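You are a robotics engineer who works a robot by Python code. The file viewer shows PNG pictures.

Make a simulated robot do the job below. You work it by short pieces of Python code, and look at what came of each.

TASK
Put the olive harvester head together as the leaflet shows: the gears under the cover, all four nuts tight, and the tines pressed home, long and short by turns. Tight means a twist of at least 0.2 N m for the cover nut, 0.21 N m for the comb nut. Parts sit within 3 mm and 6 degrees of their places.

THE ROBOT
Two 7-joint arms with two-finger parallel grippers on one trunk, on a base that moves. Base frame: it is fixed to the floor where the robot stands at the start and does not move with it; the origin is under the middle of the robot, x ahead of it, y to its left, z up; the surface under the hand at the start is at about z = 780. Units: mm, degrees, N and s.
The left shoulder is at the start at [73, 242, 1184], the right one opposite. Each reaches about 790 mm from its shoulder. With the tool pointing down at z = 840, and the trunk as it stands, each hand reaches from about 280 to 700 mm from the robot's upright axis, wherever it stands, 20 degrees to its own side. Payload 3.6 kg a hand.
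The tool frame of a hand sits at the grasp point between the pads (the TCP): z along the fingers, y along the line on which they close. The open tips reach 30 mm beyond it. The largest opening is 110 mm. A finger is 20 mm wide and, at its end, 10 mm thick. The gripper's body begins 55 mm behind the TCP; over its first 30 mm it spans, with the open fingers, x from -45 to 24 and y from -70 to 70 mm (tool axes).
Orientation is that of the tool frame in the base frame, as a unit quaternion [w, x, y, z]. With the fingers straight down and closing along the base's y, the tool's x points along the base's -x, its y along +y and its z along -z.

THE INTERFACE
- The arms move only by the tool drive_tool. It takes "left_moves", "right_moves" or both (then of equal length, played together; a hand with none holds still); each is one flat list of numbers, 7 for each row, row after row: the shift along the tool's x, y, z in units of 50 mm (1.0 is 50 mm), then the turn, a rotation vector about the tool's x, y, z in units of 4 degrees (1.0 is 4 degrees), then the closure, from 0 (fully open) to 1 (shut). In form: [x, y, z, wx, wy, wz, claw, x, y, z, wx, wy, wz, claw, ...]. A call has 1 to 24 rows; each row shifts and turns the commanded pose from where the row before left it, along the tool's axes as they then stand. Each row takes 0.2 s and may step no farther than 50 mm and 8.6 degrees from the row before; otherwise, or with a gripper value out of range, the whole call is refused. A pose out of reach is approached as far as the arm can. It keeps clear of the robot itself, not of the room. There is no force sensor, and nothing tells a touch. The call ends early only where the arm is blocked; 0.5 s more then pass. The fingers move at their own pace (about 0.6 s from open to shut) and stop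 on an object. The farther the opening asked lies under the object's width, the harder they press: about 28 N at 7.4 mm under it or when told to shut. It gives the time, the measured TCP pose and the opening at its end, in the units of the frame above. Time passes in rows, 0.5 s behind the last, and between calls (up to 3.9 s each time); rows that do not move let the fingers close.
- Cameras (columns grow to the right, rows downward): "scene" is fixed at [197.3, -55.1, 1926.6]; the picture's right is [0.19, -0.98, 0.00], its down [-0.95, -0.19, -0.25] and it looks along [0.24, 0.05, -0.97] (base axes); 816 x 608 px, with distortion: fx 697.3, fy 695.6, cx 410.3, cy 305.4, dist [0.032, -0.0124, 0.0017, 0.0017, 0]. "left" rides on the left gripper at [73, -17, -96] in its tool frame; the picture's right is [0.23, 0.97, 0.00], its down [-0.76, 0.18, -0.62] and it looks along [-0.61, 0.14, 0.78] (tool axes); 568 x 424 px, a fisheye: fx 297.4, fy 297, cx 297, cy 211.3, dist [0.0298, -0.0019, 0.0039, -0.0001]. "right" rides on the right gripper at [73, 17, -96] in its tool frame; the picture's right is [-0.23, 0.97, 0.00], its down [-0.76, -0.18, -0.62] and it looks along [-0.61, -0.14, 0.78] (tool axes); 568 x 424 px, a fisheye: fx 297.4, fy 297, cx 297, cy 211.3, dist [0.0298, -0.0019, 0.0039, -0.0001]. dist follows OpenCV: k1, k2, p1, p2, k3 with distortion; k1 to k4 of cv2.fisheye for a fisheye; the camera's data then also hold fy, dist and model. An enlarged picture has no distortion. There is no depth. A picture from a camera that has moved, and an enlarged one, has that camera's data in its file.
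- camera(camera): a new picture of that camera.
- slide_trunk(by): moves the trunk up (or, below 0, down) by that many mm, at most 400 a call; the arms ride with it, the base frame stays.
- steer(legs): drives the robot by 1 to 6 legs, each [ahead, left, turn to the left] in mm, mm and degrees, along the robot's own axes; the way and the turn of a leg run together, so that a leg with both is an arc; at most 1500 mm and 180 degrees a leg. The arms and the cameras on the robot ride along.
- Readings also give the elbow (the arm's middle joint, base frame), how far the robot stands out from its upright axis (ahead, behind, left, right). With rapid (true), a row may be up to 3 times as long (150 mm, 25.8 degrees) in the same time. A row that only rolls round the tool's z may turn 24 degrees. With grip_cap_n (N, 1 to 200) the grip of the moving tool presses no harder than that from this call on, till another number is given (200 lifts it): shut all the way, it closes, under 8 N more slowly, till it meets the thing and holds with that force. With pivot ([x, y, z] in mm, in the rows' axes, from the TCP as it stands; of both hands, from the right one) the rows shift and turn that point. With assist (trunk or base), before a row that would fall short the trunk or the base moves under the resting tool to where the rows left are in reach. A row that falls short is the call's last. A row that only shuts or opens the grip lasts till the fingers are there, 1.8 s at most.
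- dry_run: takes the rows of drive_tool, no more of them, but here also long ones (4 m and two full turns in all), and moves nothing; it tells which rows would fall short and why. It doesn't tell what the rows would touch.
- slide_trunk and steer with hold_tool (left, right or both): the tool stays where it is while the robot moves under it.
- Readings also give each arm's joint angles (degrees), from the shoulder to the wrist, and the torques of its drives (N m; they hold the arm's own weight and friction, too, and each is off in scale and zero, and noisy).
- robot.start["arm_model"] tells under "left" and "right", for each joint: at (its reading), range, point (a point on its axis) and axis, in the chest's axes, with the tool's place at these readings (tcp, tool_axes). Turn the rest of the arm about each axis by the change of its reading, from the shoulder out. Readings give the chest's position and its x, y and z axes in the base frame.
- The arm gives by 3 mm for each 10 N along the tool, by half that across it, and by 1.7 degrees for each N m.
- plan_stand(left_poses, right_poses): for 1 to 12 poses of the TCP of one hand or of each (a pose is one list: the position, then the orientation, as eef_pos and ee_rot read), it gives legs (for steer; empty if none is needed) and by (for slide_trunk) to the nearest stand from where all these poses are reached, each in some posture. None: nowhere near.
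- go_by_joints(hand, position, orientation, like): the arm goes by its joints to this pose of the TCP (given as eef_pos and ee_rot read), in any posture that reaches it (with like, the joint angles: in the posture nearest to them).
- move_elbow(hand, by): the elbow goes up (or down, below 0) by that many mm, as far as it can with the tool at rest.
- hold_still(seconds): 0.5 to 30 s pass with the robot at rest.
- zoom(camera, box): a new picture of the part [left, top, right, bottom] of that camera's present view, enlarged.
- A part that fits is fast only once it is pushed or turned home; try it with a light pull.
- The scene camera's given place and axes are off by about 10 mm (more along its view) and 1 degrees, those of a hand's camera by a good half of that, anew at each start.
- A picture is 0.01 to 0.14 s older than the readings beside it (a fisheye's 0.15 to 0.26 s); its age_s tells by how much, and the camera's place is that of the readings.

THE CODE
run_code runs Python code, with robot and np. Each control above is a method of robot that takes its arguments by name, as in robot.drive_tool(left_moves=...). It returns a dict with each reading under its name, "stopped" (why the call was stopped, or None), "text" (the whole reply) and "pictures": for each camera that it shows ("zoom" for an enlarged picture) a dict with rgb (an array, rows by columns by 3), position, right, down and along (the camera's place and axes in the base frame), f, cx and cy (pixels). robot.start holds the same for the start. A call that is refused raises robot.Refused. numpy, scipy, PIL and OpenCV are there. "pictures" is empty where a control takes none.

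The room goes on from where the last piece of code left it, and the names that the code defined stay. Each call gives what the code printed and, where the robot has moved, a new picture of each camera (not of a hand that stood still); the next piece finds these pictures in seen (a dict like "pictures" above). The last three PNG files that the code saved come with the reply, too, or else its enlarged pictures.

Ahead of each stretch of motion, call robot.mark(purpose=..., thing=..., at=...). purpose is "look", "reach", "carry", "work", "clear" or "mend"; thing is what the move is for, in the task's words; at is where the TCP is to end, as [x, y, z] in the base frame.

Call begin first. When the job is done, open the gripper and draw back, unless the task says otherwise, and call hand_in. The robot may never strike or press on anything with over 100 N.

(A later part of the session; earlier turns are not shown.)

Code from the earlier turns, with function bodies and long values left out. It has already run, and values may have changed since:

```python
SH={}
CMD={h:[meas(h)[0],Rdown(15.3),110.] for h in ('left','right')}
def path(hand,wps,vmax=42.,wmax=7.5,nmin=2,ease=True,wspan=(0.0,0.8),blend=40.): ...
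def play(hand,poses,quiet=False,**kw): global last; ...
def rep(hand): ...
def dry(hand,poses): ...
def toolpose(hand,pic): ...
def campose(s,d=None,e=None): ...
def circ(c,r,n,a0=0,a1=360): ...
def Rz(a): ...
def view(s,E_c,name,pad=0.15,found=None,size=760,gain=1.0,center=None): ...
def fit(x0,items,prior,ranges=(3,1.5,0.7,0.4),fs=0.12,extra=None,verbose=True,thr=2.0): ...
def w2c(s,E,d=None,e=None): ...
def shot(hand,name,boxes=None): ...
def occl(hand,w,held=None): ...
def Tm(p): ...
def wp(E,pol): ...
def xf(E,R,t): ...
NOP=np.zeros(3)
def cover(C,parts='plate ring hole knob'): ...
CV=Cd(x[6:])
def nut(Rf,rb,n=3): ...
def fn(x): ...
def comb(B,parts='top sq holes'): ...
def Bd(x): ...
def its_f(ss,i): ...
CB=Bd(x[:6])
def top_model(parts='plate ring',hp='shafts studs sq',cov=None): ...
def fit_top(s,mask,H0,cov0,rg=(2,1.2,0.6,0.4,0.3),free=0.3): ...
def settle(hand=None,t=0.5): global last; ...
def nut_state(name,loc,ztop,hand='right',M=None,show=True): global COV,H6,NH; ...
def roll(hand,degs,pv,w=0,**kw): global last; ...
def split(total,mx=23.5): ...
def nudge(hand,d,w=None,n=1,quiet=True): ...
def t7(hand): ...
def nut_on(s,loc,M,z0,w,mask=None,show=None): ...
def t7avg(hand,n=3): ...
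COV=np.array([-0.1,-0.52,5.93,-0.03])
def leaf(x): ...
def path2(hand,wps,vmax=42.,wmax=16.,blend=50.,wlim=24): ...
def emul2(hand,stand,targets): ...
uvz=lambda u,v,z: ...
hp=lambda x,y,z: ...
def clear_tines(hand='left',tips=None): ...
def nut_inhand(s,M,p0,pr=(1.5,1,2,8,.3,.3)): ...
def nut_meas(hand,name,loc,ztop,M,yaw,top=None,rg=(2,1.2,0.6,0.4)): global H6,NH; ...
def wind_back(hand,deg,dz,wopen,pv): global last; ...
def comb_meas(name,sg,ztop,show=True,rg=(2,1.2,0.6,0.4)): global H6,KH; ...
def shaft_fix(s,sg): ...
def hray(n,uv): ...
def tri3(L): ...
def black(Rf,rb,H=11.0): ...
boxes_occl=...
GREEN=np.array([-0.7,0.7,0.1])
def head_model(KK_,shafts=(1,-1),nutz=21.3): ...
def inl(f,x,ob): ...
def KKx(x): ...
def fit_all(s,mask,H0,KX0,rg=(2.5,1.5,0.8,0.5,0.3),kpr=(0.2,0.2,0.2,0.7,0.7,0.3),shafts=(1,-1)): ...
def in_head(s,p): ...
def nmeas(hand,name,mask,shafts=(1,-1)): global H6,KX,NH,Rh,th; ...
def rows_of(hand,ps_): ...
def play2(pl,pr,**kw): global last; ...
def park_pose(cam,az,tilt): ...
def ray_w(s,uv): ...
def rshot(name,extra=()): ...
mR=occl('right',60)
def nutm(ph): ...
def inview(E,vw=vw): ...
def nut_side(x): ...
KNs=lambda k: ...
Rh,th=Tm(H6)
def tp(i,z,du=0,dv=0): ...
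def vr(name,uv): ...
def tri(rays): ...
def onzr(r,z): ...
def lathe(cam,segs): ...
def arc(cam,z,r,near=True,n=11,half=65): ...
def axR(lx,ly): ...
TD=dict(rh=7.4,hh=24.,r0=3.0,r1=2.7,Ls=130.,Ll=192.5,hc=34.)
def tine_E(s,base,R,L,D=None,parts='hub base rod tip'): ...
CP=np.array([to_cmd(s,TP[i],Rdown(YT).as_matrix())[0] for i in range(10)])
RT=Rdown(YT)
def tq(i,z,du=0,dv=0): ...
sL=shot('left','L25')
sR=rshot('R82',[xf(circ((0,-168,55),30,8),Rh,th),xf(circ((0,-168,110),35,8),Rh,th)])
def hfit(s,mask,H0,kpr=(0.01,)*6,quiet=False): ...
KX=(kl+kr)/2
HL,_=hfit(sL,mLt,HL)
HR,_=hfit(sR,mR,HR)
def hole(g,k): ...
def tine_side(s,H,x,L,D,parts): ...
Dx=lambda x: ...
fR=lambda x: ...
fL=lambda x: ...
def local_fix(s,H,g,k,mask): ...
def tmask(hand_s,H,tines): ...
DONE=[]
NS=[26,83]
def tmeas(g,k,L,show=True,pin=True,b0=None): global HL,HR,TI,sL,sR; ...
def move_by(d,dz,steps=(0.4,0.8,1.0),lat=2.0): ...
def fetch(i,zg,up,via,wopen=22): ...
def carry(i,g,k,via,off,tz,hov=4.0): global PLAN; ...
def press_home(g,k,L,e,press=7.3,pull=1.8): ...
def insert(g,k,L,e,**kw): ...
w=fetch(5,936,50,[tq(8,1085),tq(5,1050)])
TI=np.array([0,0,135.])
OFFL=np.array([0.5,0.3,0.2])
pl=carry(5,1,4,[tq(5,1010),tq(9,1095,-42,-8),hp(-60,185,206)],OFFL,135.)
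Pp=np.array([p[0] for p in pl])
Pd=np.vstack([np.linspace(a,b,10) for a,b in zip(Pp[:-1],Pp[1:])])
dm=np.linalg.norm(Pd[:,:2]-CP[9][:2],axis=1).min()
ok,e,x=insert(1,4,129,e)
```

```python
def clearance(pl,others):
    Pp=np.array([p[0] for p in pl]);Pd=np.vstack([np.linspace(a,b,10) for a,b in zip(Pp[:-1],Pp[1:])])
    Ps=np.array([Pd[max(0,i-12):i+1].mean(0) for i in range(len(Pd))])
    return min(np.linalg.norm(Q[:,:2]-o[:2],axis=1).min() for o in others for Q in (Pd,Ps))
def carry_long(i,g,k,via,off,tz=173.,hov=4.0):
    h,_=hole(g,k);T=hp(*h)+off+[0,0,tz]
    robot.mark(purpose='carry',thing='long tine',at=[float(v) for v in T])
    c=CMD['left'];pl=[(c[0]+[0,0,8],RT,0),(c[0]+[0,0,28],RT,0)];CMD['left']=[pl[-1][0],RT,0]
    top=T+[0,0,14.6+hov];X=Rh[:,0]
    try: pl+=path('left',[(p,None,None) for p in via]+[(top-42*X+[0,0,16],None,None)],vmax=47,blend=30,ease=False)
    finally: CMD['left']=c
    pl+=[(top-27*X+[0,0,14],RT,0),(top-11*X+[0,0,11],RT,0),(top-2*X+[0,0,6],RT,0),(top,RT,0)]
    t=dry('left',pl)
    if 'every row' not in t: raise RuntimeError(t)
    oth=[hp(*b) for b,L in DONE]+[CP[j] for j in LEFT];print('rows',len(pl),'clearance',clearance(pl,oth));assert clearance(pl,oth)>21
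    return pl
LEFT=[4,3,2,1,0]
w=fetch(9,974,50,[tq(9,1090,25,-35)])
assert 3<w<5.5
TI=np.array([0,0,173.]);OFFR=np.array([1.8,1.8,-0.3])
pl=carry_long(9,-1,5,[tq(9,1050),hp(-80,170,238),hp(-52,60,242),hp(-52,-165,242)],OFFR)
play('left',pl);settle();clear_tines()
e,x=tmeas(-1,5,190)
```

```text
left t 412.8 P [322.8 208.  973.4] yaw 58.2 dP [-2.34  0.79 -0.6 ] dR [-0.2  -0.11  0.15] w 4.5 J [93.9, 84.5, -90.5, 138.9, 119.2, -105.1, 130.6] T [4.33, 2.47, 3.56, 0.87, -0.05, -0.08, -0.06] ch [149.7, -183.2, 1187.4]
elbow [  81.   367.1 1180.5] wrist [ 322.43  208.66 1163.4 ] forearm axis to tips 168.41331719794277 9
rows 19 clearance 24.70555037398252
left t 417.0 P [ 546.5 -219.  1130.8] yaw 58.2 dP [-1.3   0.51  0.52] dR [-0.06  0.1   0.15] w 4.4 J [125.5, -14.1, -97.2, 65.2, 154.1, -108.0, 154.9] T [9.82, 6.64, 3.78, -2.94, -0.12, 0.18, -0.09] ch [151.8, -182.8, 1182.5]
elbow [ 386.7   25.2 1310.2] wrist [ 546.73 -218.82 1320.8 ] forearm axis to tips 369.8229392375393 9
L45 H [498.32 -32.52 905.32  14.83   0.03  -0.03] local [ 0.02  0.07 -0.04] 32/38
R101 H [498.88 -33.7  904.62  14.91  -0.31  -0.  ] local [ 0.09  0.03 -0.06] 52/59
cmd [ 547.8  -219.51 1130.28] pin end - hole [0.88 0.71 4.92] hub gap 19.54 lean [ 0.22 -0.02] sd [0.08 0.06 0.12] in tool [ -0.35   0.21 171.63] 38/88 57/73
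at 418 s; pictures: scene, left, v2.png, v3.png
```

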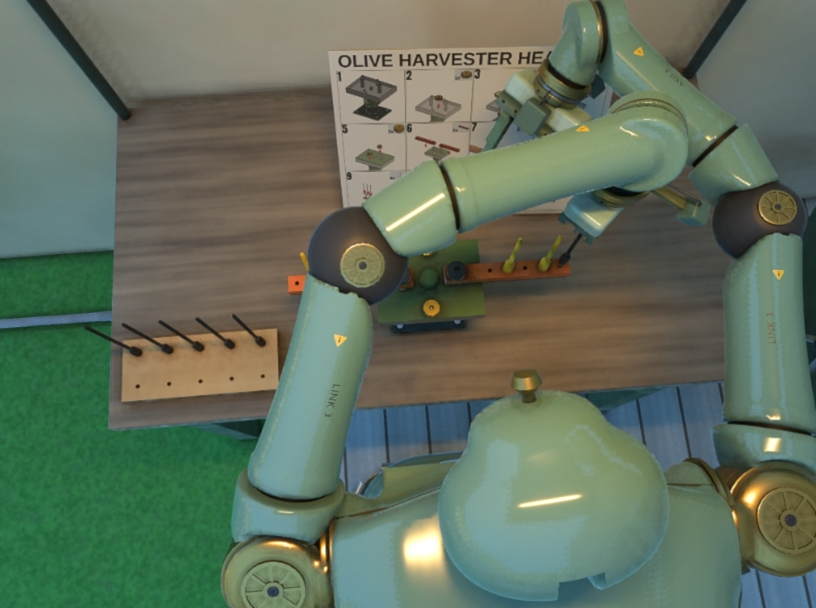

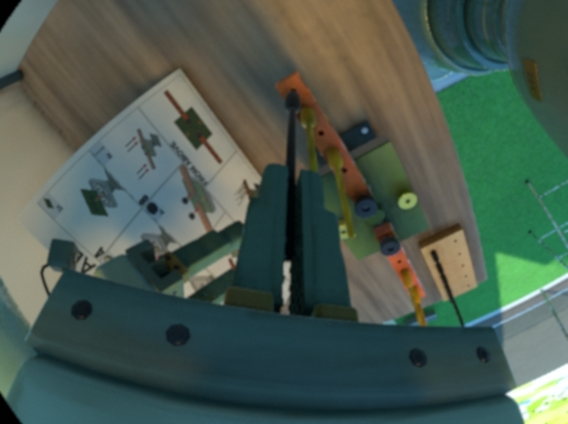

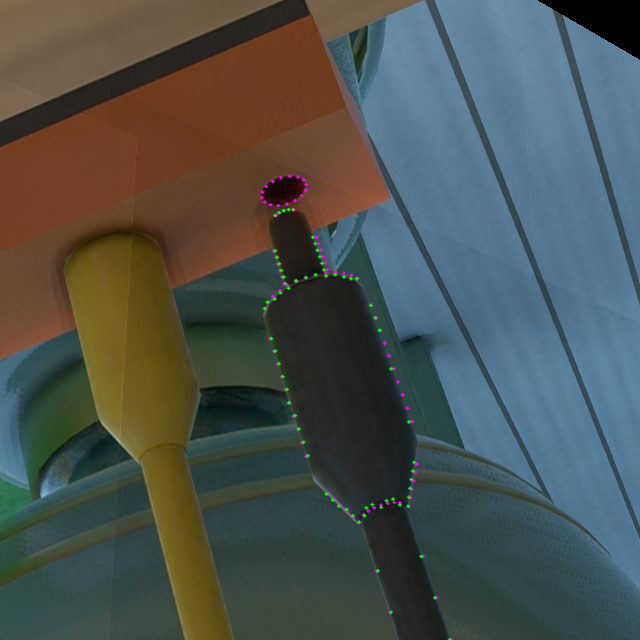

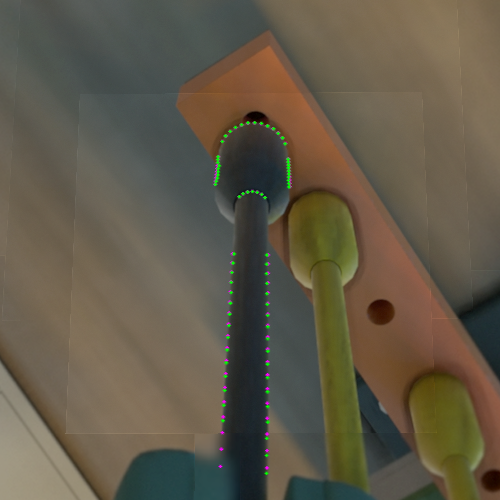

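```python
ok,e,x=insert(-1,5,190,e)
```

```text
L46 H [499.24 -34.78 907.64  14.37   0.1   -0.19] local [-0.1  -0.03 -0.03] 14/29
R102 H [498.98 -33.73 904.48  14.9   -0.3   -0.01] local [ 0.07  0.02 -0.11] 49/52
cmd [ 547.13 -220.42 1120.56] pin end - hole [ 1.87  1.67 -4.01] hub gap 10.62 lean [0.41 0.38] sd [0.08 0.07 0.14] in tool [  0.29   0.09 169.25] 23/39 54/72
NOT IN
L47 H [499.26 -34.85 907.89  14.35   0.04  -0.2 ] local [-0.04 -0.04  0.11] 12/32
R103 H [498.92 -33.71 904.46  14.89  -0.29   0.01] local [ 0.08  0.02 -0.1 ] 46/49
cmd [ 547.13 -220.42 1120.56] pin end - hole [ 1.15  0.28 -3.7 ] hub gap 10.93 lean [-0.12 -0.29] sd [0.1  0.06 0.12] in tool [  2.03  -0.44 168.48] 52/89 32/65
at 419 s; pictures: scene, left, v2.png, v3.png
```

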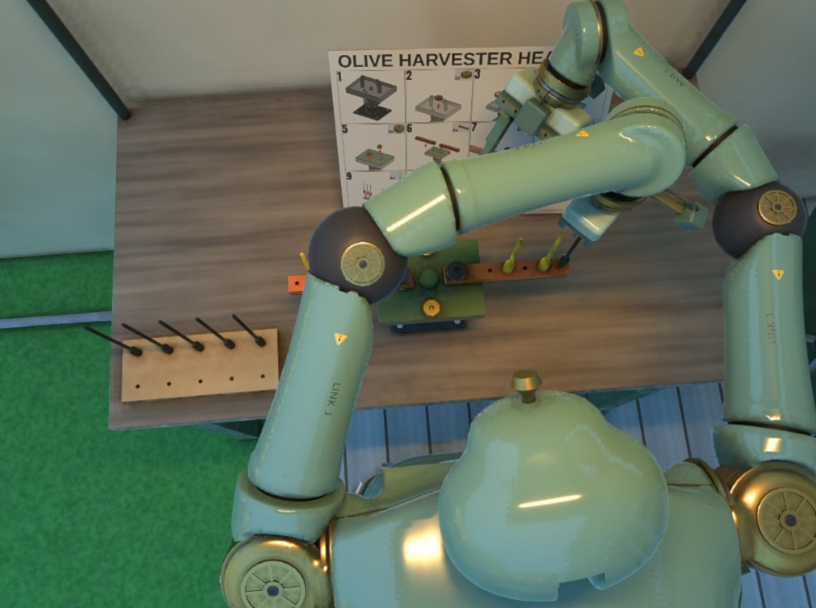

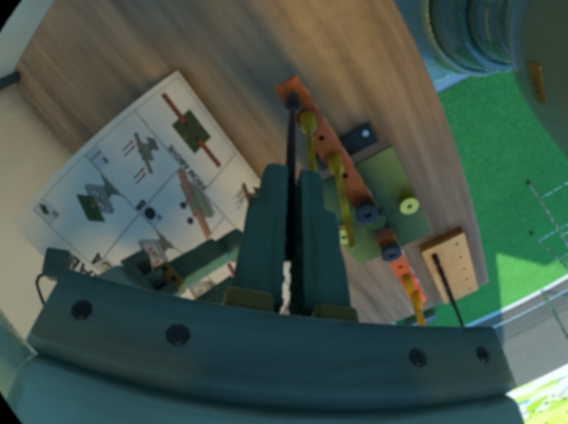

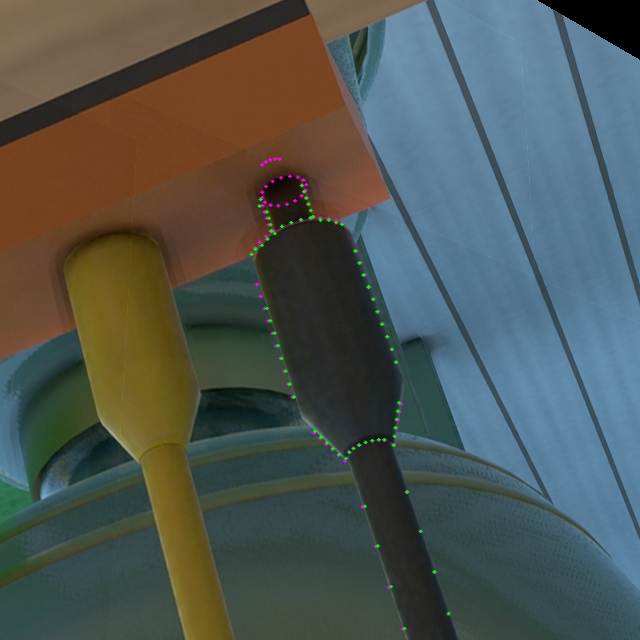

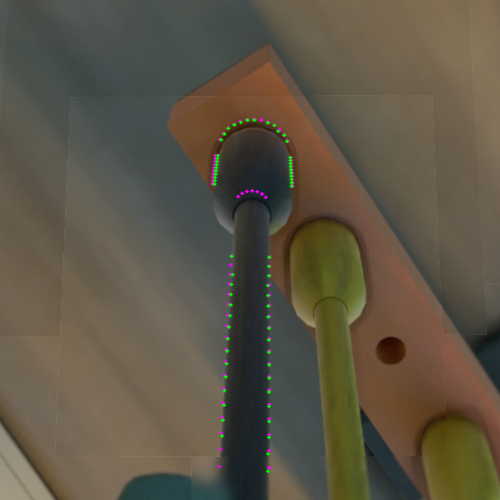

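```python
print(GREEN,NOP)
s=SH['L46'];view(s,s['E'],'v1',size=1100,found=s['obs'][1],pad=0.05)
```

```text
[-0.7  0.7  0.1] [0. 0. 0.]
at 419 s; pictures: v1.png
```

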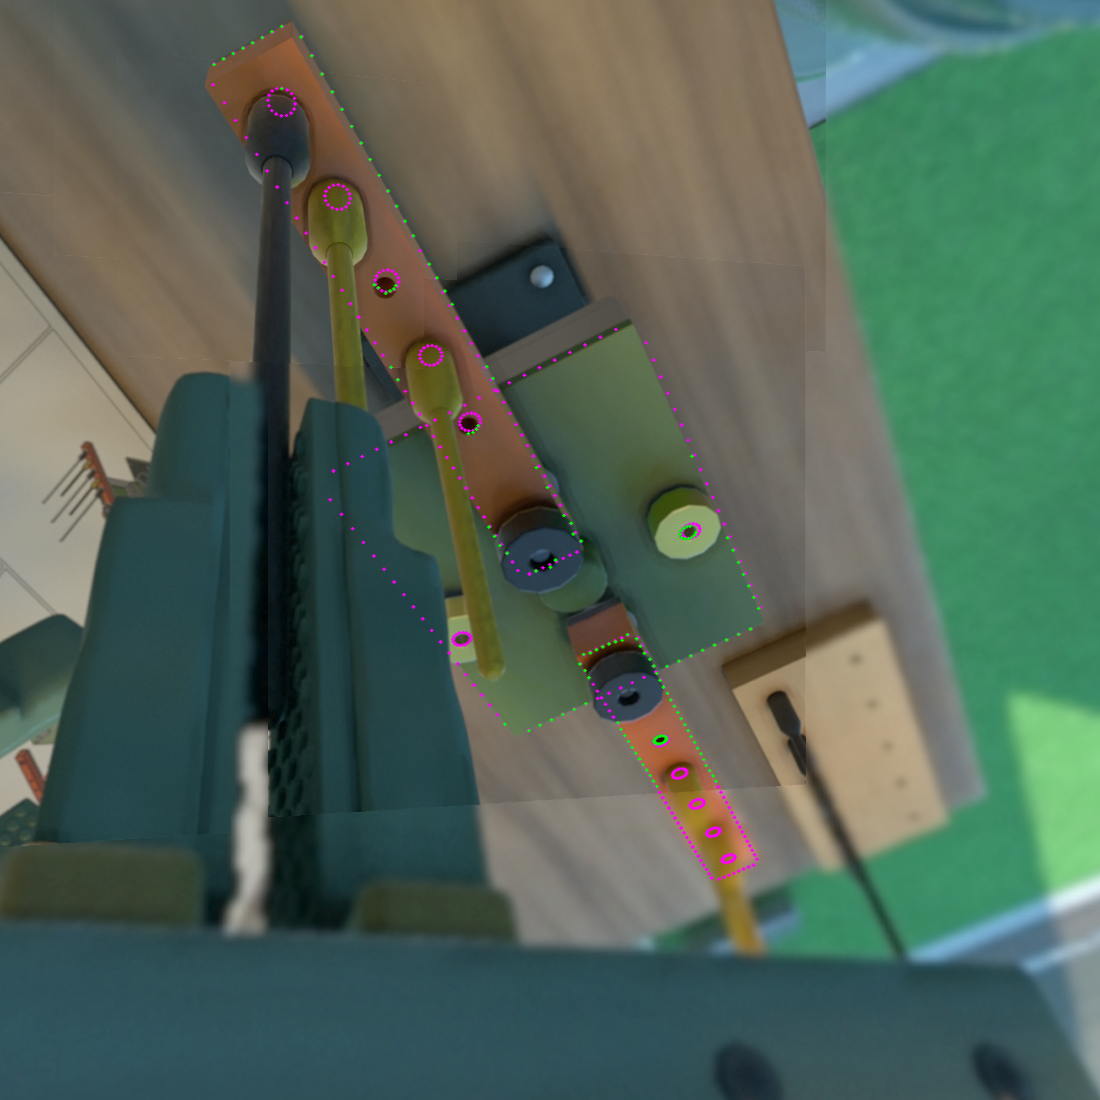

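```python
CB['L']=166
HT={'left':np.array([498.4,-32,905,14.73,0.03,-0.03]),'right':np.array([499,-33.8,905.3,14.85,-0.15,0])}
def feats(s,H,edges):
    cam=Tm(H)[0].T@(campose(s)[1]-Tm(H)[1]);K_=KKx(KX)
    M=[xf(comb(CB,'top holes' if edges else 'holes'),*Tm(K_[g_])) for g_ in (1,-1)]+[wp(circ((47.2*g_,0,21.3),3.35,16),NOP) for g_ in (1,-1)]
    if edges: M.append(wp(xf(cover(CV,'plate'),Rz(COV[3]),COV[:3]),GREEN))
    n0=sum(len(m) for m in M);own=[-1]*n0
    for j,(b,L) in enumerate(DONE):
        E=np.vstack([lathe(cam-b,[(3,6.95,21,6.95,4),(40,2.85,70,2.8,3)]),arc(cam-b,TD['hc'],TD['r0']+0.1,n=4,half=45)]);M.append(xf(wp(E,NOP),np.eye(3),b));own+=[j]*len(E)
    return np.vstack(M),np.array(own)
def hfit2(s,m0,held):
    H0=HT[s['hand']];res=[]
    sets=[]
    for edges in (False,True):
        M,own=feats(s,H0,edges);E=w2c(s,xf(M,*Tm(H0)));k=m0(E)&boxes_occl(s,H0)(E)
        for j in set(own): k[own==j]&=tmask(s,H0,[t for i,t in enumerate(DONE) if i!=j]+held)(E[own==j])
        sets.append(M[k])
    f1=lambda x:w2c(s,xf(sets[0],*Tm(x)));f2=lambda x:w2c(s,xf(sets[1],*Tm(x)))
    for d,rg in (((0,0,0),(3.5,2,1.2)),((0,0,0),(2,1.2)),((1.5,0,0),(2,1.2)),((-1.5,0,0),(2,1.2)),((0,1.5,0),(2,1.2)),((0,-1.5,0),(2,1.2))):
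        x,_,_=fit(H0+np.r_[d,0,0,0],[(s,f1)],[2,2,2,0.15,0.15,0.15],ranges=rg,verbose=False)
        x,sd,obs=fit(x,[(s,f2)],[1.5,1.5,1.5,0.2,0.2,0.2],ranges=(1.0,0.7,0.45),verbose=False)
        I,Mm,N,D,Zc=obs[0];X=f2(x)[I,:3];rr=np.abs(((X[:,:2]/X[:,2:]-Mm)*N).sum(1)*Zc*Zc/D);res.append((np.exp(-(rr/0.2)**2).sum(),x,obs[0]))
    sc,x,ob=max(res,key=lambda r:r[0]);s['H']=x;s['obs']=ob;s['E']=f2(x);return x,[int(r[0]) for r in res]
def tfit(g,k,L,show=True,pin=True):
    global HL,HR,TI
    h,ax=hole(g,k);Pl,Rl=toolpose('left',sL['base']);b0=Tm(HT['left'])[0].T@(Pl+Rl@TI-Tm(HT['left'])[1]);out=[]
    for s_,m0 in ((sL,occl('left',6)),(sR,mR)):
        H,sc=hfit2(s_,m0,[(b0,L)]);tm=tmask(s_,H,DONE+[(b0,L)]);H,dx,n=local_fix(s_,H,g,k,lambda E:m0(E)&tm(E));out.append(H);print(s_['name'],'H',H,sc,'local',dx,n)
        if s_ is sL: b0=Tm(H)[0].T@(Pl+Rl@TI-Tm(H)[1])
    HL,HR=out;oR=tmask(sR,HR,DONE);oL=tmask(sL,HL,DONE);ol=occl('left',5);ztop=h[2]-0.5
    def above(E):
        R_,t_=campose(sR);return ((E[:,:3]@R_.T+t_-Tm(HR)[1])@Tm(HR)[0])[:,2]>ztop+(1.3 if pin else -1)
    fR=lambda x:tine_side(sR,HR,x,min(L-32,135),TD,'hub cone base joint rod'+(' pin end' if pin else ''))
    fL=lambda x:tine_side(sL,HL,x,TI[2]-45,TD,'hub base joint rod');res=[]
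    for d,rg in (((0,0,0),(3,2,1.2,0.7,0.4)),((0,0,0),(1.5,1,0.7,0.4)),((0.3,0.3,-1),(1.5,1,0.7,0.4)),((-0.3,-0.3,1),(1.5,1,0.7,0.4))):
        x,sd,obs=fit(np.r_[b0+d,0,0],[(sR,fR,lambda E:mR(E)&oR(E)&above(E)),(sL,fL,lambda E:ol(E)&oL(E))],[3,3,3,1.,1.],ranges=rg,verbose=False);sc=0
        for f_,(I,Mm,N,D,Zc) in zip((fR,fL),obs):
            X=f_(x)[I,:3];rr=np.abs(((X[:,:2]/X[:,2:]-Mm)*N).sum(1)*Zc*Zc/D);sc+=np.exp(-(rr/0.2)**2).sum()
        res.append((sc,x,sd,obs))
    sc,x,sd,obs=max(res,key=lambda r:r[0])
    TI=Rl.T@(Tm(HL)[1]+Tm(HL)[0]@x[:3]-Pl);a=axR(x[3],x[4])[:,2];tip=x[:3]-TD['lp']*a
    print('cmd',CMD['left'][0],'pin end - hole',tip-h,'hub gap %.2f'%(x[2]-h[2]),'lean',x[3:],'in tool',TI,[int(r[0]) for r in res],inl(fR,x,obs[0]),inl(fL,x,obs[1]))
    if show:
        Eh=w2c(sR,xf(wp(circ(h,3.2,16),NOP),*Tm(HR)));E=fR(x);c=w2c(sR,xf(wp(circ(h+[0,0,22],1,4),NOP),*Tm(HR)))[0,:3]
        view(sR,np.vstack([E,Eh]),'v2',size=640,found=obs[0][1],center=np.r_[c,42/np.linalg.norm(c)]);view(sL,fL(x),'v3',size=500,found=obs[1][1])
    return tip-h,x
def tmeas(g,k,L,show=True,pin=True):
    global sL,sR
    h,ax=hole(g,k)
    sL=shot('left','L%d'%NS[0],boxes=[[130,0,280,150],[270,0,420,150],[130,130,280,280],[290,130,440,280],[245,45,335,135],[255,85,330,160],[230,20,310,100],[290,100,370,180]]);NS[0]+=1
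    sR=rshot('R%d'%NS[1],[xf(circ(h+[0,0,20],32,8),Rh,th),xf(circ(h+[0,0,75],36,8),Rh,th),xf(circ(h+[0,0,125],36,8),Rh,th)]);NS[1]+=1
    return tfit(g,k,L,show,pin)
TI=np.array([-0.35,0.2,172.]);import time;t0=time.time()
e,x=tmeas(-1,5,190);print(time.time()-t0)
view(sL,sL['E'],'v1',size=1000,found=sL['obs'][1],pad=0.05)
```

```text
L48 H [499.56 -32.19 905.64  14.76   0.12  -0.05] [152, 152, 150, 151, 150, 152] local [0.01 0.11 0.02] 29/34
R104 H [498.43 -33.48 904.17  14.77  -0.23   0.07] [206, 206, 206, 206, 206, 206] local [ 0.07 -0.08 -0.11] 36/38
cmd [ 547.13 -220.42 1120.56] pin end - hole [ 0.04 -0.   -4.09] hub gap 10.53 lean [-0.1  -0.09] in tool [ -0.41   0.23 171.52] [127, 127, 126, 128] 56/90 65/73
39.5024356842041
at 419 s; pictures: v2.png, v3.png, v1.png
```

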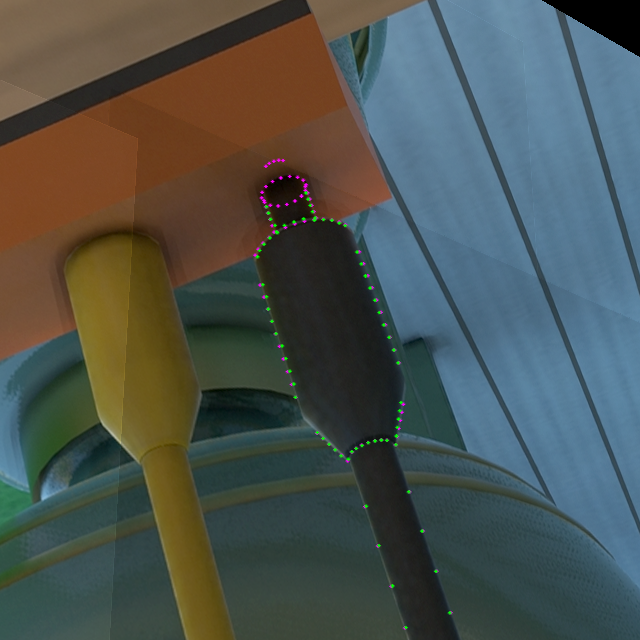

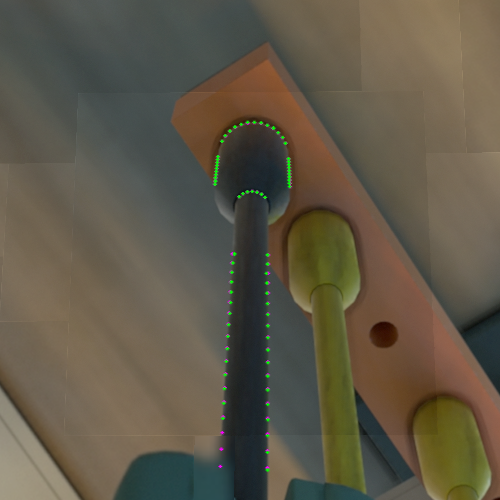

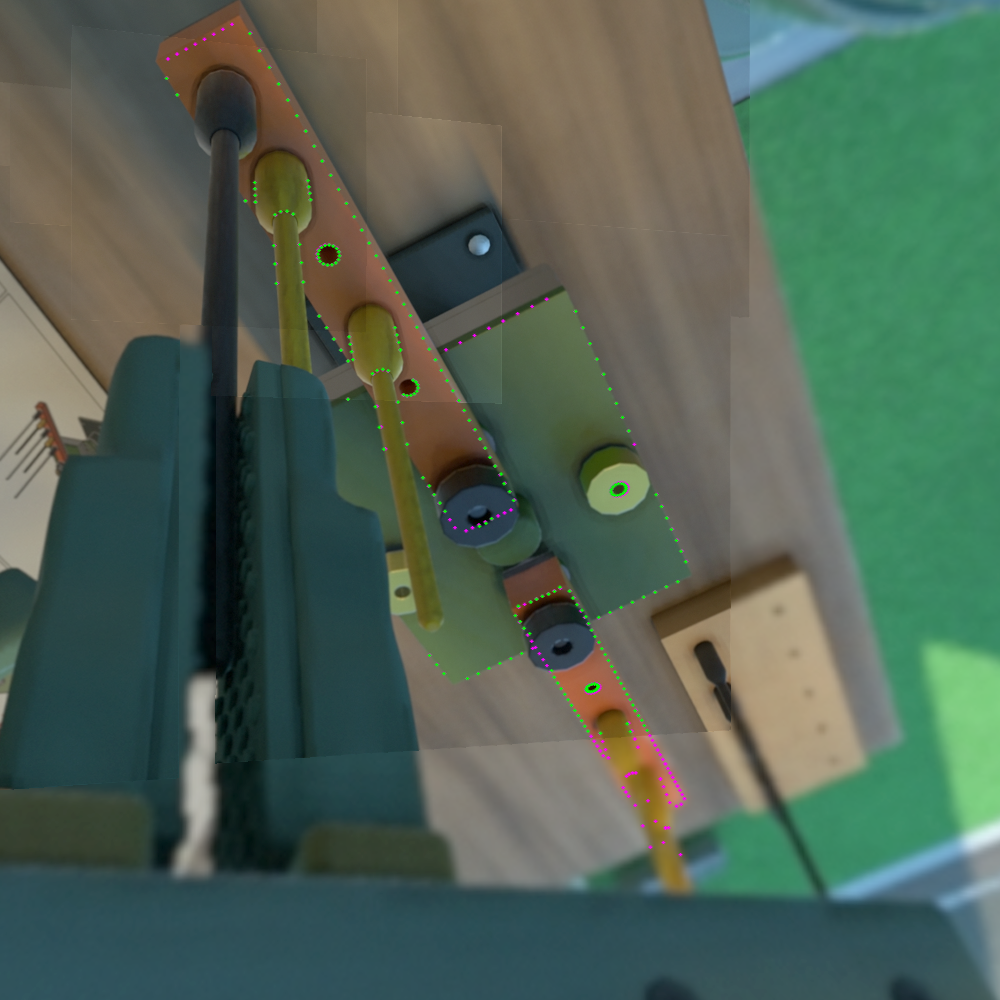

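```python
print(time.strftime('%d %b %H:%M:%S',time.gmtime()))
ok,e,x=press_home(-1,5,190,e)
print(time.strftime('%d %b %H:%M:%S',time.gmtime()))
```

```text
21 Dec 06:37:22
left t 420.4 P [ 544.7 -220.  1109.8] yaw 58.1 dP [-2.43  0.42  6.67] dR [-0.25 -0.27  0.05] w 4.4 J [123.5, -13.6, -98.1, 68.0, 150.3, -104.5, 154.9] T [5.68, 2.09, 0.69, 0.0, 0.26, -0.1, -0.05] ch [150.1, -183.0, 1183.7]
L49 H [498.29 -31.83 905.85  14.8    0.25  -0.11] [134, 134, 133, 134, 134, 134] local [0.01 0.08 0.02] 31/34
R105 H [497.61 -33.52 906.5   14.83  -0.07   0.02] [179, 179, 46, 179, 179, 179] local [ 0.11 -0.01 -0.15] 30/38
cmd [ 547.13 -220.42 1103.13] pin end - hole [  0.13   0.11 -14.69] hub gap -0.06 lean [-0.22  0.3 ] in tool [ -0.45   0.19 171.5 ] [117, 116, 118, 116] 54/84 58/72
left t 421.7 P [ 545.9 -220.  1111.4] yaw 58.2 dP [-1.23  0.42 -0.83] dR [0.   0.   0.15] w 4.4 J [123.7, -13.9, -98.1, 67.4, 151.1, -105.2, 154.9] T [10.91, 6.81, 4.74, -3.23, 0.07, 0.08, -0.05] ch [152.2, -183.0, 1183.3]
L50 H [496.64 -32.05 904.62  14.83   0.06   0.  ] [138, 138, 44, 138, 138, 139] local [0.01 0.09 0.02] 26/30
R106 H [499.16 -33.73 906.14  14.78  -0.17   0.16] [228, 227, 227, 228, 227, 227] local [ 0.02 -0.05 -0.06] 37/38
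cmd [ 547.13 -220.42 1112.23] pin end - hole [  0.05   0.03 -14.42] hub gap 0.20 lean [-0.06 -0.12] in tool [ -0.54   0.12 171.8 ] [119, 119, 120, 119] 53/84 58/73
FAST cmd offset [ 1.31  1.42 -0.35]
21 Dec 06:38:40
at 422 s; pictures: scene, left, v2.png, v3.png
```

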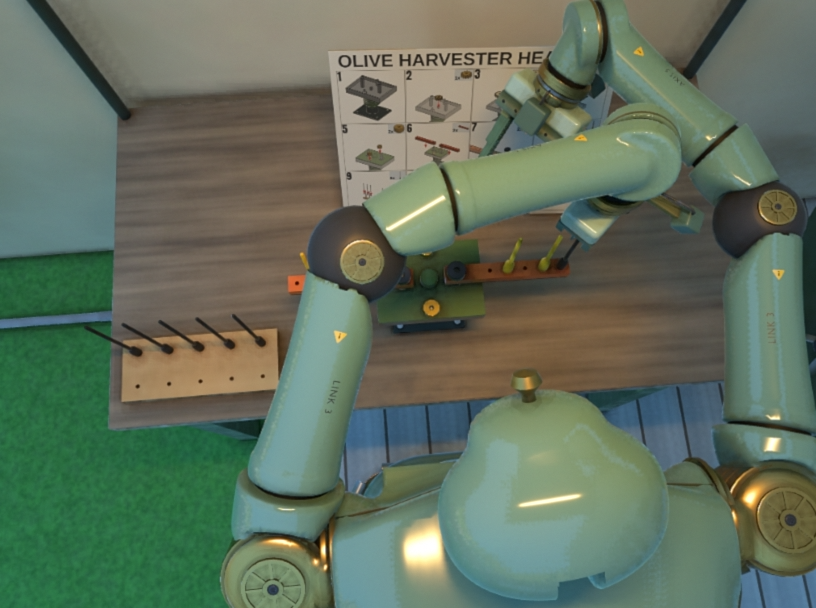

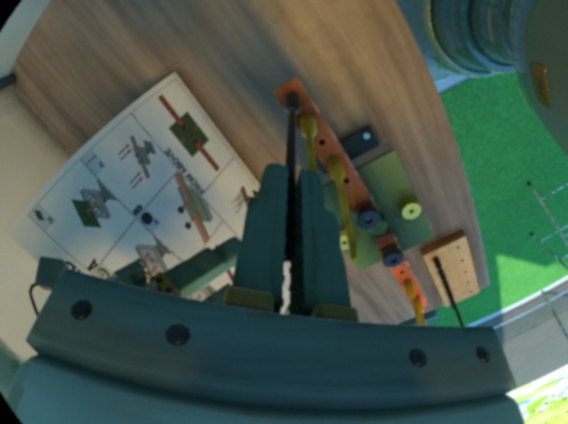

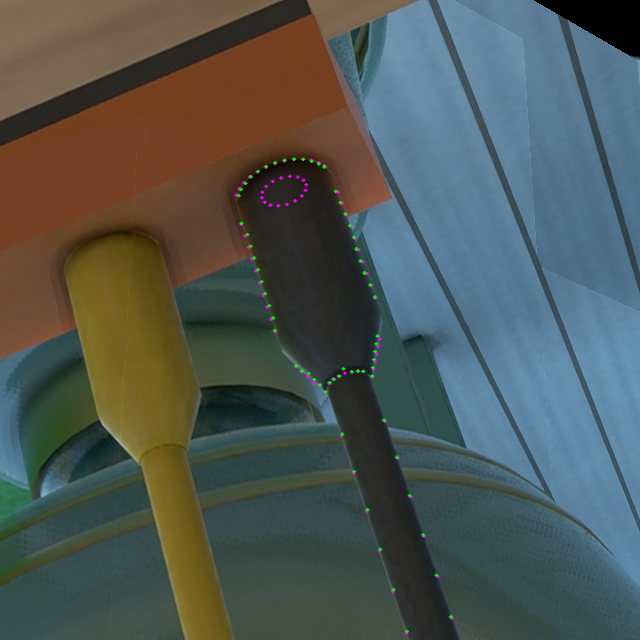

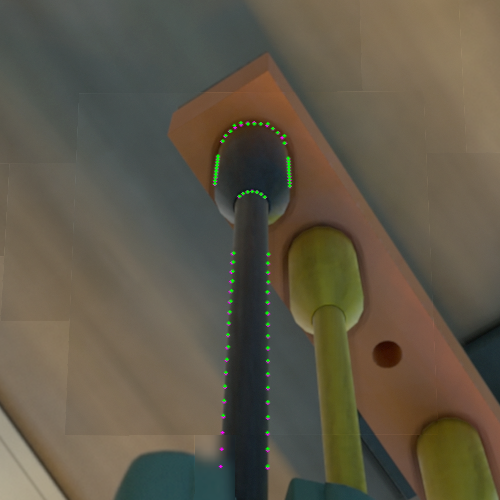

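```python
LEFT=[3,2,1,0]
w=fetch(4,974,62,[hp(-25,40,262),tq(4,1085,0,-35)],wopen=30)
assert 3<w<5.5
TI=np.array([0,0,172.3]);OFFR=np.array([1.6,1.3,-0.3])
pl=carry_long(4,-1,3,[tq(4,1060),hp(-55,200,235),hp(-52,60,242),hp(-52,-115,242)],OFFR,tz=172.3)
play('left',pl);settle();clear_tines()
e,x=tmeas(-1,3,190)
```

```text
left t 426.5 P [373.5 220.5 972.9] yaw 58.0 dP [-4.94 -1.03 -1.1 ] dR [-0.13 -0.47 -0.  ] w 4.6 J [107.4, 76.2, -104.1, 127.9, 119.7, -101.3, 125.8] T [5.88, -1.15, 3.97, 0.81, 0.15, 0.01, -0.13] ch [150.6, -183.7, 1187.4]
elbow [ 126.3  366.4 1193.4] wrist [ 371.95  220.94 1162.89] forearm axis to tips 168.0323343583251 4
rows 18 clearance 25.139568670360493
left t 430.6 P [ 534.  -170.  1129.1] yaw 58.2 dP [-1.26 -0.51 -0.34] dR [0.1  0.06 0.15] w 4.6 J [126.8, -4.3, -98.9, 78.0, 152.7, -104.3, 154.6] T [9.99, 6.97, 4.18, -2.64, -0.08, 0.14, -0.08] ch [150.4, -183.9, 1185.4]
elbow [ 384.4   75.1 1325.5] wrist [ 534.52 -169.75 1319.1 ] forearm axis to tips 361.3490760929052 9
L51 H [497.49 -31.21 904.63  14.68  -0.     0.02] [179, 179, 179, 179, 179, 179] local [-0.03  0.12  0.01] 44/51
R107 H [499.25 -33.85 906.3   14.81  -0.16   0.11] [242, 242, 242, 242, 242, 242] local [ 0.02 -0.02 -0.02] 58/62
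cmd [ 535.26 -169.49 1129.44] pin end - hole [0.3  0.24 3.59] hub gap 18.22 lean [ 0.01 -0.29] in tool [ -0.14   0.19 172.61] [106, 109, 105, 109] 44/93 47/74
at 431 s; pictures: scene, left, v2.png, v3.png
```

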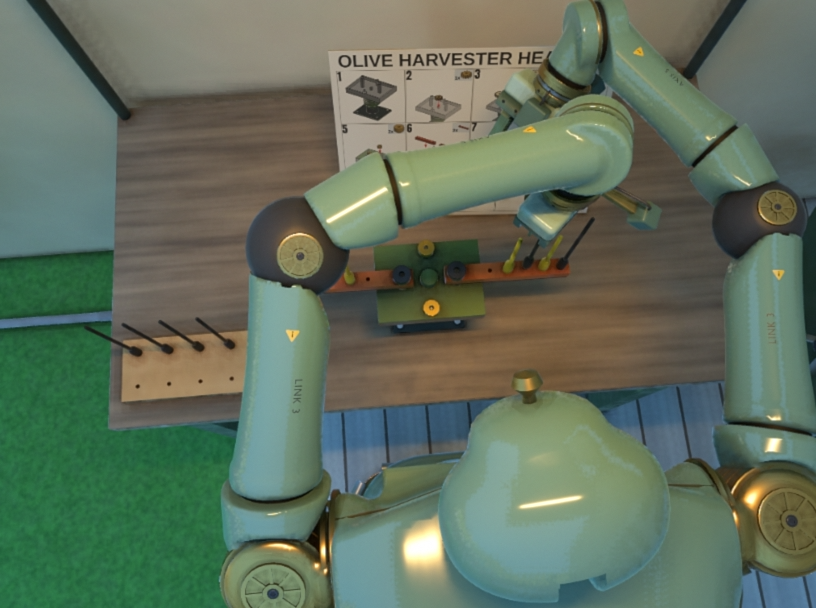

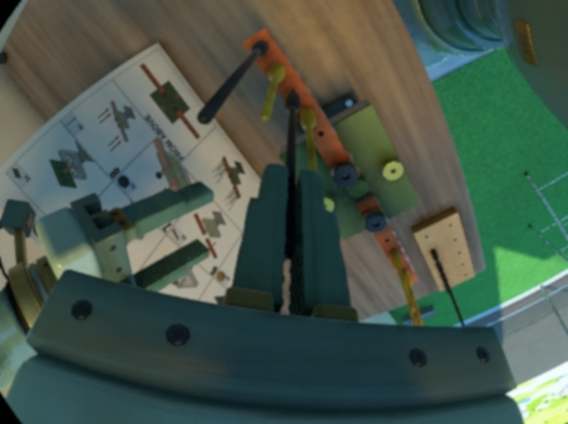

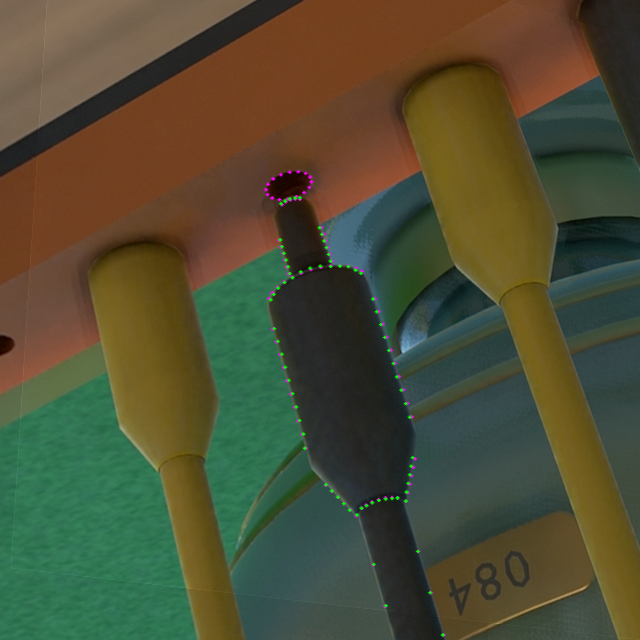

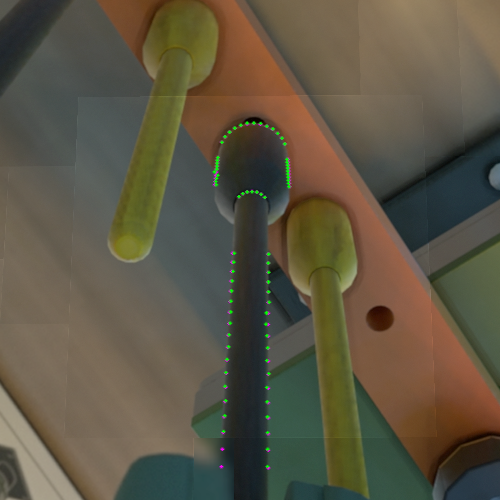

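```python
ok,e,x=insert(-1,3,190,e)
```

```text
L52 H [499.19 -31.77 905.74  14.81   0.05  -0.  ] [177, 178, 178, 177, 178, 178] local [-0.02  0.09  0.01] 43/49
R108 H [499.36 -33.89 906.28  14.81  -0.16   0.11] [226, 226, 226, 226, 226, 226] local [ 0.02 -0.   -0.02] 42/52
cmd [ 535.04 -169.8  1121.04] pin end - hole [-0.03 -0.15 -3.79] hub gap 10.84 lean [-0.06 -0.25] in tool [ -0.04   0.17 172.39] [113, 113, 112, 113] 48/88 54/73
left t 434.0 P [ 533.5 -170.  1110.2] yaw 58.2 dP [-1.54 -0.2   6.89] dR [0.1  0.06 0.15] w 4.6 J [124.9, -4.2, -99.8, 79.6, 149.6, -101.7, 154.6] T [5.49, 0.43, 0.71, 0.42, -0.05, 0.28, -0.07] ch [149.3, -183.1, 1184.7]
L53 H [498.29 -30.96 905.47  14.67   0.15   0.2 ] [174, 174, 174, 174, 174, 174] local [-0.05  0.1   0.01] 43/49
R109 H [497.93 -33.64 904.72  14.79  -0.08   0.09] [196, 196, 196, 196, 196, 196] local [ 0.05  0.05 -0.02] 31/50
cmd [ 535.04 -169.8  1103.31] pin end - hole [  0.1    0.07 -14.58] hub gap 0.04 lean [-0.3  -0.25] in tool [ -0.15   0.4  172.3 ] [113, 113, 113, 113] 51/82 50/73
left t 435.3 P [ 533.7 -170.1 1111.6] yaw 58.1 dP [-1.34 -0.3  -0.81] dR [ 0.16 -0.04  0.05] w 4.6 J [125.2, -4.1, -99.7, 79.8, 149.9, -101.8, 154.6] T [11.36, 5.94, 4.64, -3.27, 0.04, 0.07, -0.06] ch [151.0, -184.2, 1186.6]
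L54 H [497.61 -31.34 904.17  14.73   0.03   0.07] [173, 173, 174, 173, 173, 173] local [-0.03  0.08  0.02] 44/48
R110 H [500.18 -33.01 905.94  14.83  -0.12   0.1 ] [239, 239, 239, 239, 239, 206] local [ 0.01 -0.03 -0.02] 42/49
cmd [ 535.04 -169.8  1112.41] pin end - hole [  0.09   0.07 -14.41] hub gap 0.21 lean [-0.12 -0.4 ] in tool [ -0.26   0.22 172.52] [116, 116, 116, 116] 52/82 55/74
FAST cmd offset [ 1.33  1.33 -0.75]
at 435 s; pictures: scene, left, v2.png, v3.png
```

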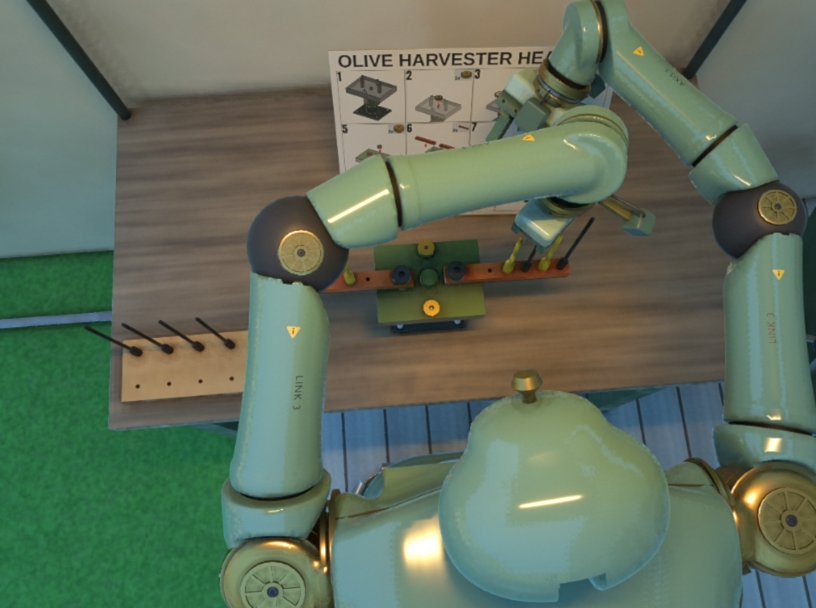

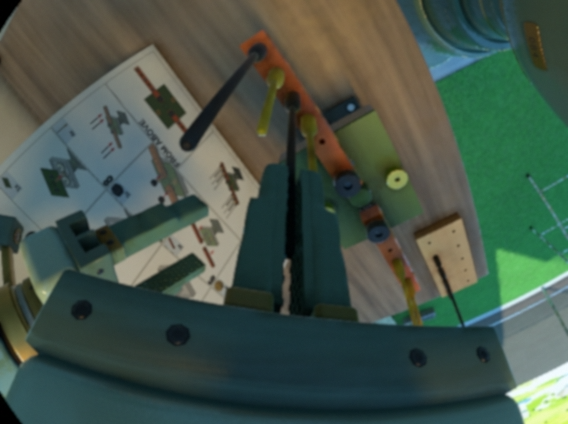

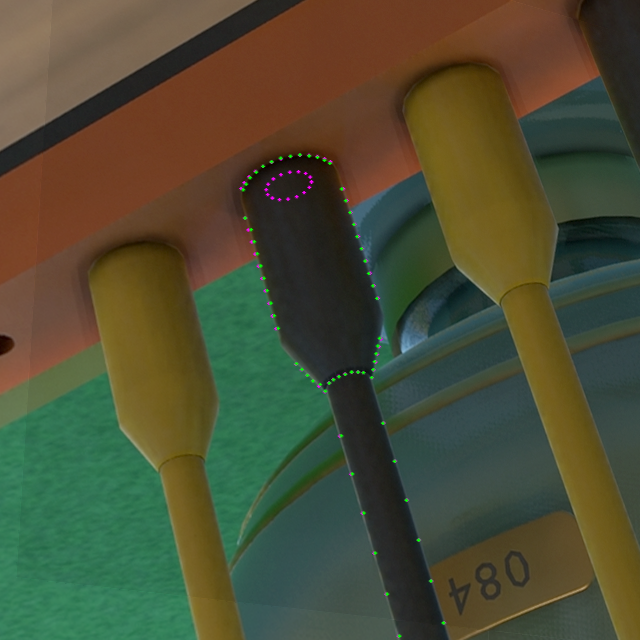

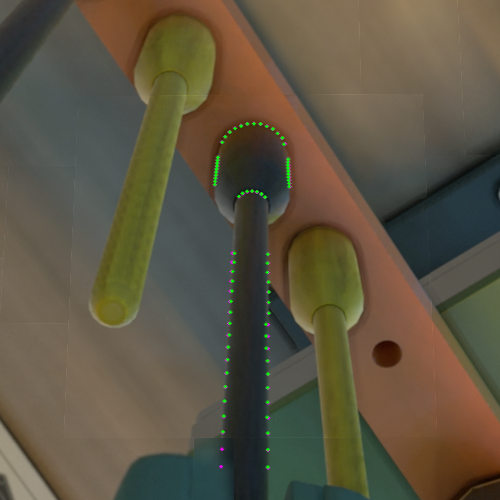

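```python
LEFT=[2,1,0]
w=fetch(3,974,62,[hp(-25,60,262),tq(3,1085,0,-35)],wopen=30)
assert 3<w<5.5
TI=np.array([0,0,172.3]);OFFR=np.array([1.4,1.1,-0.3])
pl=carry_long(3,-1,1,[tq(3,1060),hp(-55,215,237),hp(-52,80,242),hp(-52,-62,242)],OFFR,tz=172.3)
play('left',pl);settle();clear_tines()
e,x=tmeas(-1,1,190)
```

```text
left t 439.9 P [361.7 270.8 975.2] yaw 58.3 dP [-3.82  0.69  1.2 ] dR [-0.09 -0.31  0.25] w 4.5 J [110.8, 83.0, -106.5, 123.9, 120.9, -102.7, 115.6] T [5.99, -2.08, 4.55, -0.15, -0.01, -0.3, -0.12] ch [150.7, -184.0, 1186.2]
elbow [  88.4  369.3 1186.3] wrist [ 360.67  271.09 1165.2 ] forearm axis to tips 170.34912205155842 3
rows 17 clearance 26.71196813179298
left t 443.8 P [ 522.7 -118.1 1127.5] yaw 58.2 dP [-0.03  1.08 -1.8 ] dR [-0.06  0.1   0.15] w 4.4 J [125.6, 5.8, -97.5, 88.4, 150.2, -104.9, 155.9] T [10.82, 4.5, 4.53, -2.65, -0.05, 0.14, -0.06] ch [150.9, -184.3, 1186.2]
elbow [ 373.9  133.6 1320.5] wrist [ 522.73 -117.92 1317.9 ] forearm axis to tips 337.0948904550846 4
L55 H [497.86 -32.39 905.37  14.79   0.21  -0.06] [200, 200, 200, 200, 199, 200] local [-0.09  0.13  0.05] 35/38
R111 H [499.99 -32.86 905.95  14.8   -0.05   0.03] [235, 235, 235, 235, 235, 187] local [0.01 0.07 0.06] 45/47
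cmd [ 522.73 -119.18 1129.3 ] pin end - hole [2.05 0.98 1.3 ] hub gap 15.93 lean [0.17 0.25] in tool [ -0.47   0.2  174.16] [84, 84, 84, 84] 16/44 58/72
at 444 s; pictures: scene, left, v2.png, v3.png
```

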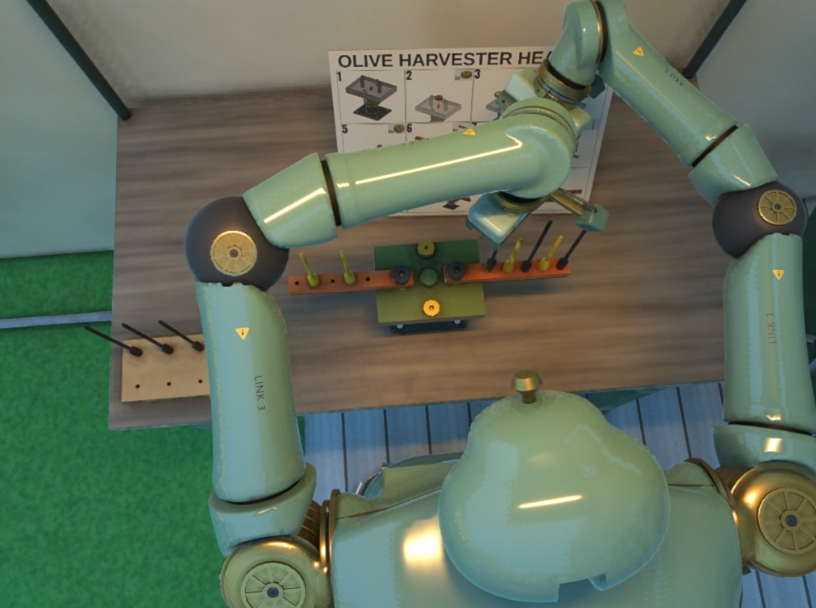

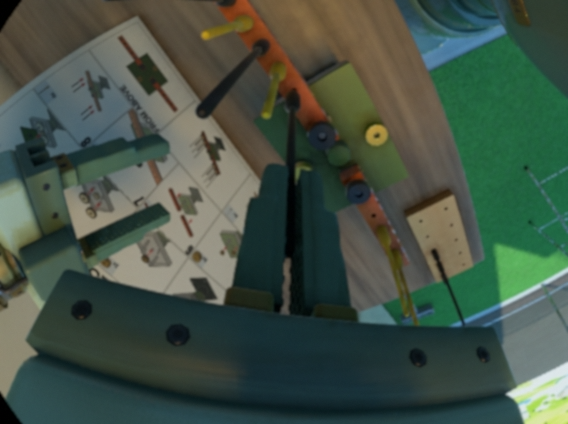

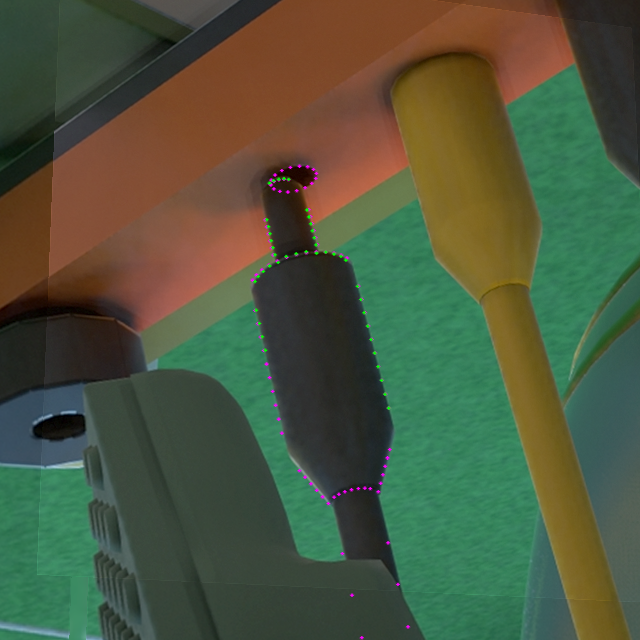

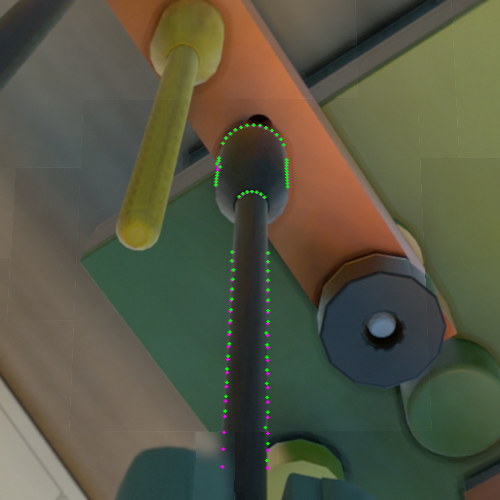

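```python
ok,e,x=insert(-1,1,190,e)
```

```text
L56 H [498.94 -31.61 904.19  14.78   0.15  -0.07] [193, 193, 193, 193, 193, 192] local [-0.05 -0.01  0.03] 32/33
R112 H [500.08 -32.94 905.91  14.8   -0.05   0.01] [228, 228, 228, 228, 228, 141] local [-0.   -0.01  0.04] 37/40
cmd [ 520.98 -120.64 1123.19] pin end - hole [-0.1  -0.01 -3.01] hub gap 11.61 lean [0.03 0.28] in tool [ -0.39   0.14 174.02] [92, 92, 91, 92] 21/52 58/73
left t 447.5 P [ 519.3 -119.6 1112.2] yaw 58.3 dP [-1.68  1.04  7.51] dR [ 0.06 -0.1   0.31] w 4.4 J [124.1, 5.9, -98.2, 90.2, 147.4, -102.6, 156.3] T [6.33, 0.82, 1.81, -0.15, 0.08, 0.39, -0.09] ch [148.4, -182.6, 1184.0]
L57 H [499.01 -31.68 905.26  14.79   0.25   0.07] [194, 194, 194, 195, 194, 194] local [-0.02 -0.    0.03] 33/35
R113 H [498.54 -33.34 905.91  14.81  -0.07  -0.03] [213, 213, 213, 214, 214, 213] local [-0.01 -0.    0.07] 30/36
cmd [ 520.98 -120.64 1104.69] pin end - hole [ -0.12   0.02 -14.45] hub gap 0.17 lean [-0.19  0.19] in tool [ -0.34   0.23 173.86] [94, 94, 94, 94] 29/54 51/73
left t 448.9 P [ 519.8 -119.8 1112.4] yaw 58.2 dP [-1.18  0.84 -1.39] dR [ 0.16 -0.04  0.15] w 4.4 J [124.4, 5.8, -98.3, 90.1, 147.7, -102.7, 156.3] T [11.52, 3.71, 5.5, -2.91, 0.15, 0.26, -0.07] ch [151.6, -183.3, 1185.2]
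L58 H [499.21 -31.7  905.44  14.86   0.09  -0.08] [194, 194, 194, 194, 194, 195] local [-0.03 -0.01  0.03] 33/36
R114 H [497.72 -33.91 906.07  14.69  -0.17   0.1 ] [227, 227, 227, 227, 197, 227] local [-0.   -0.    0.05] 30/36
cmd [ 520.98 -120.64 1113.79] pin end - hole [ -0.01   0.12 -14.36] hub gap 0.26 lean [-0.11 -0.15] in tool [ -0.47   0.15 173.77] [96, 98, 95, 98] 36/54 55/73
FAST cmd offset [-0.22  0.12 -0.48]
at 449 s; pictures: scene, left, v2.png, v3.png
```

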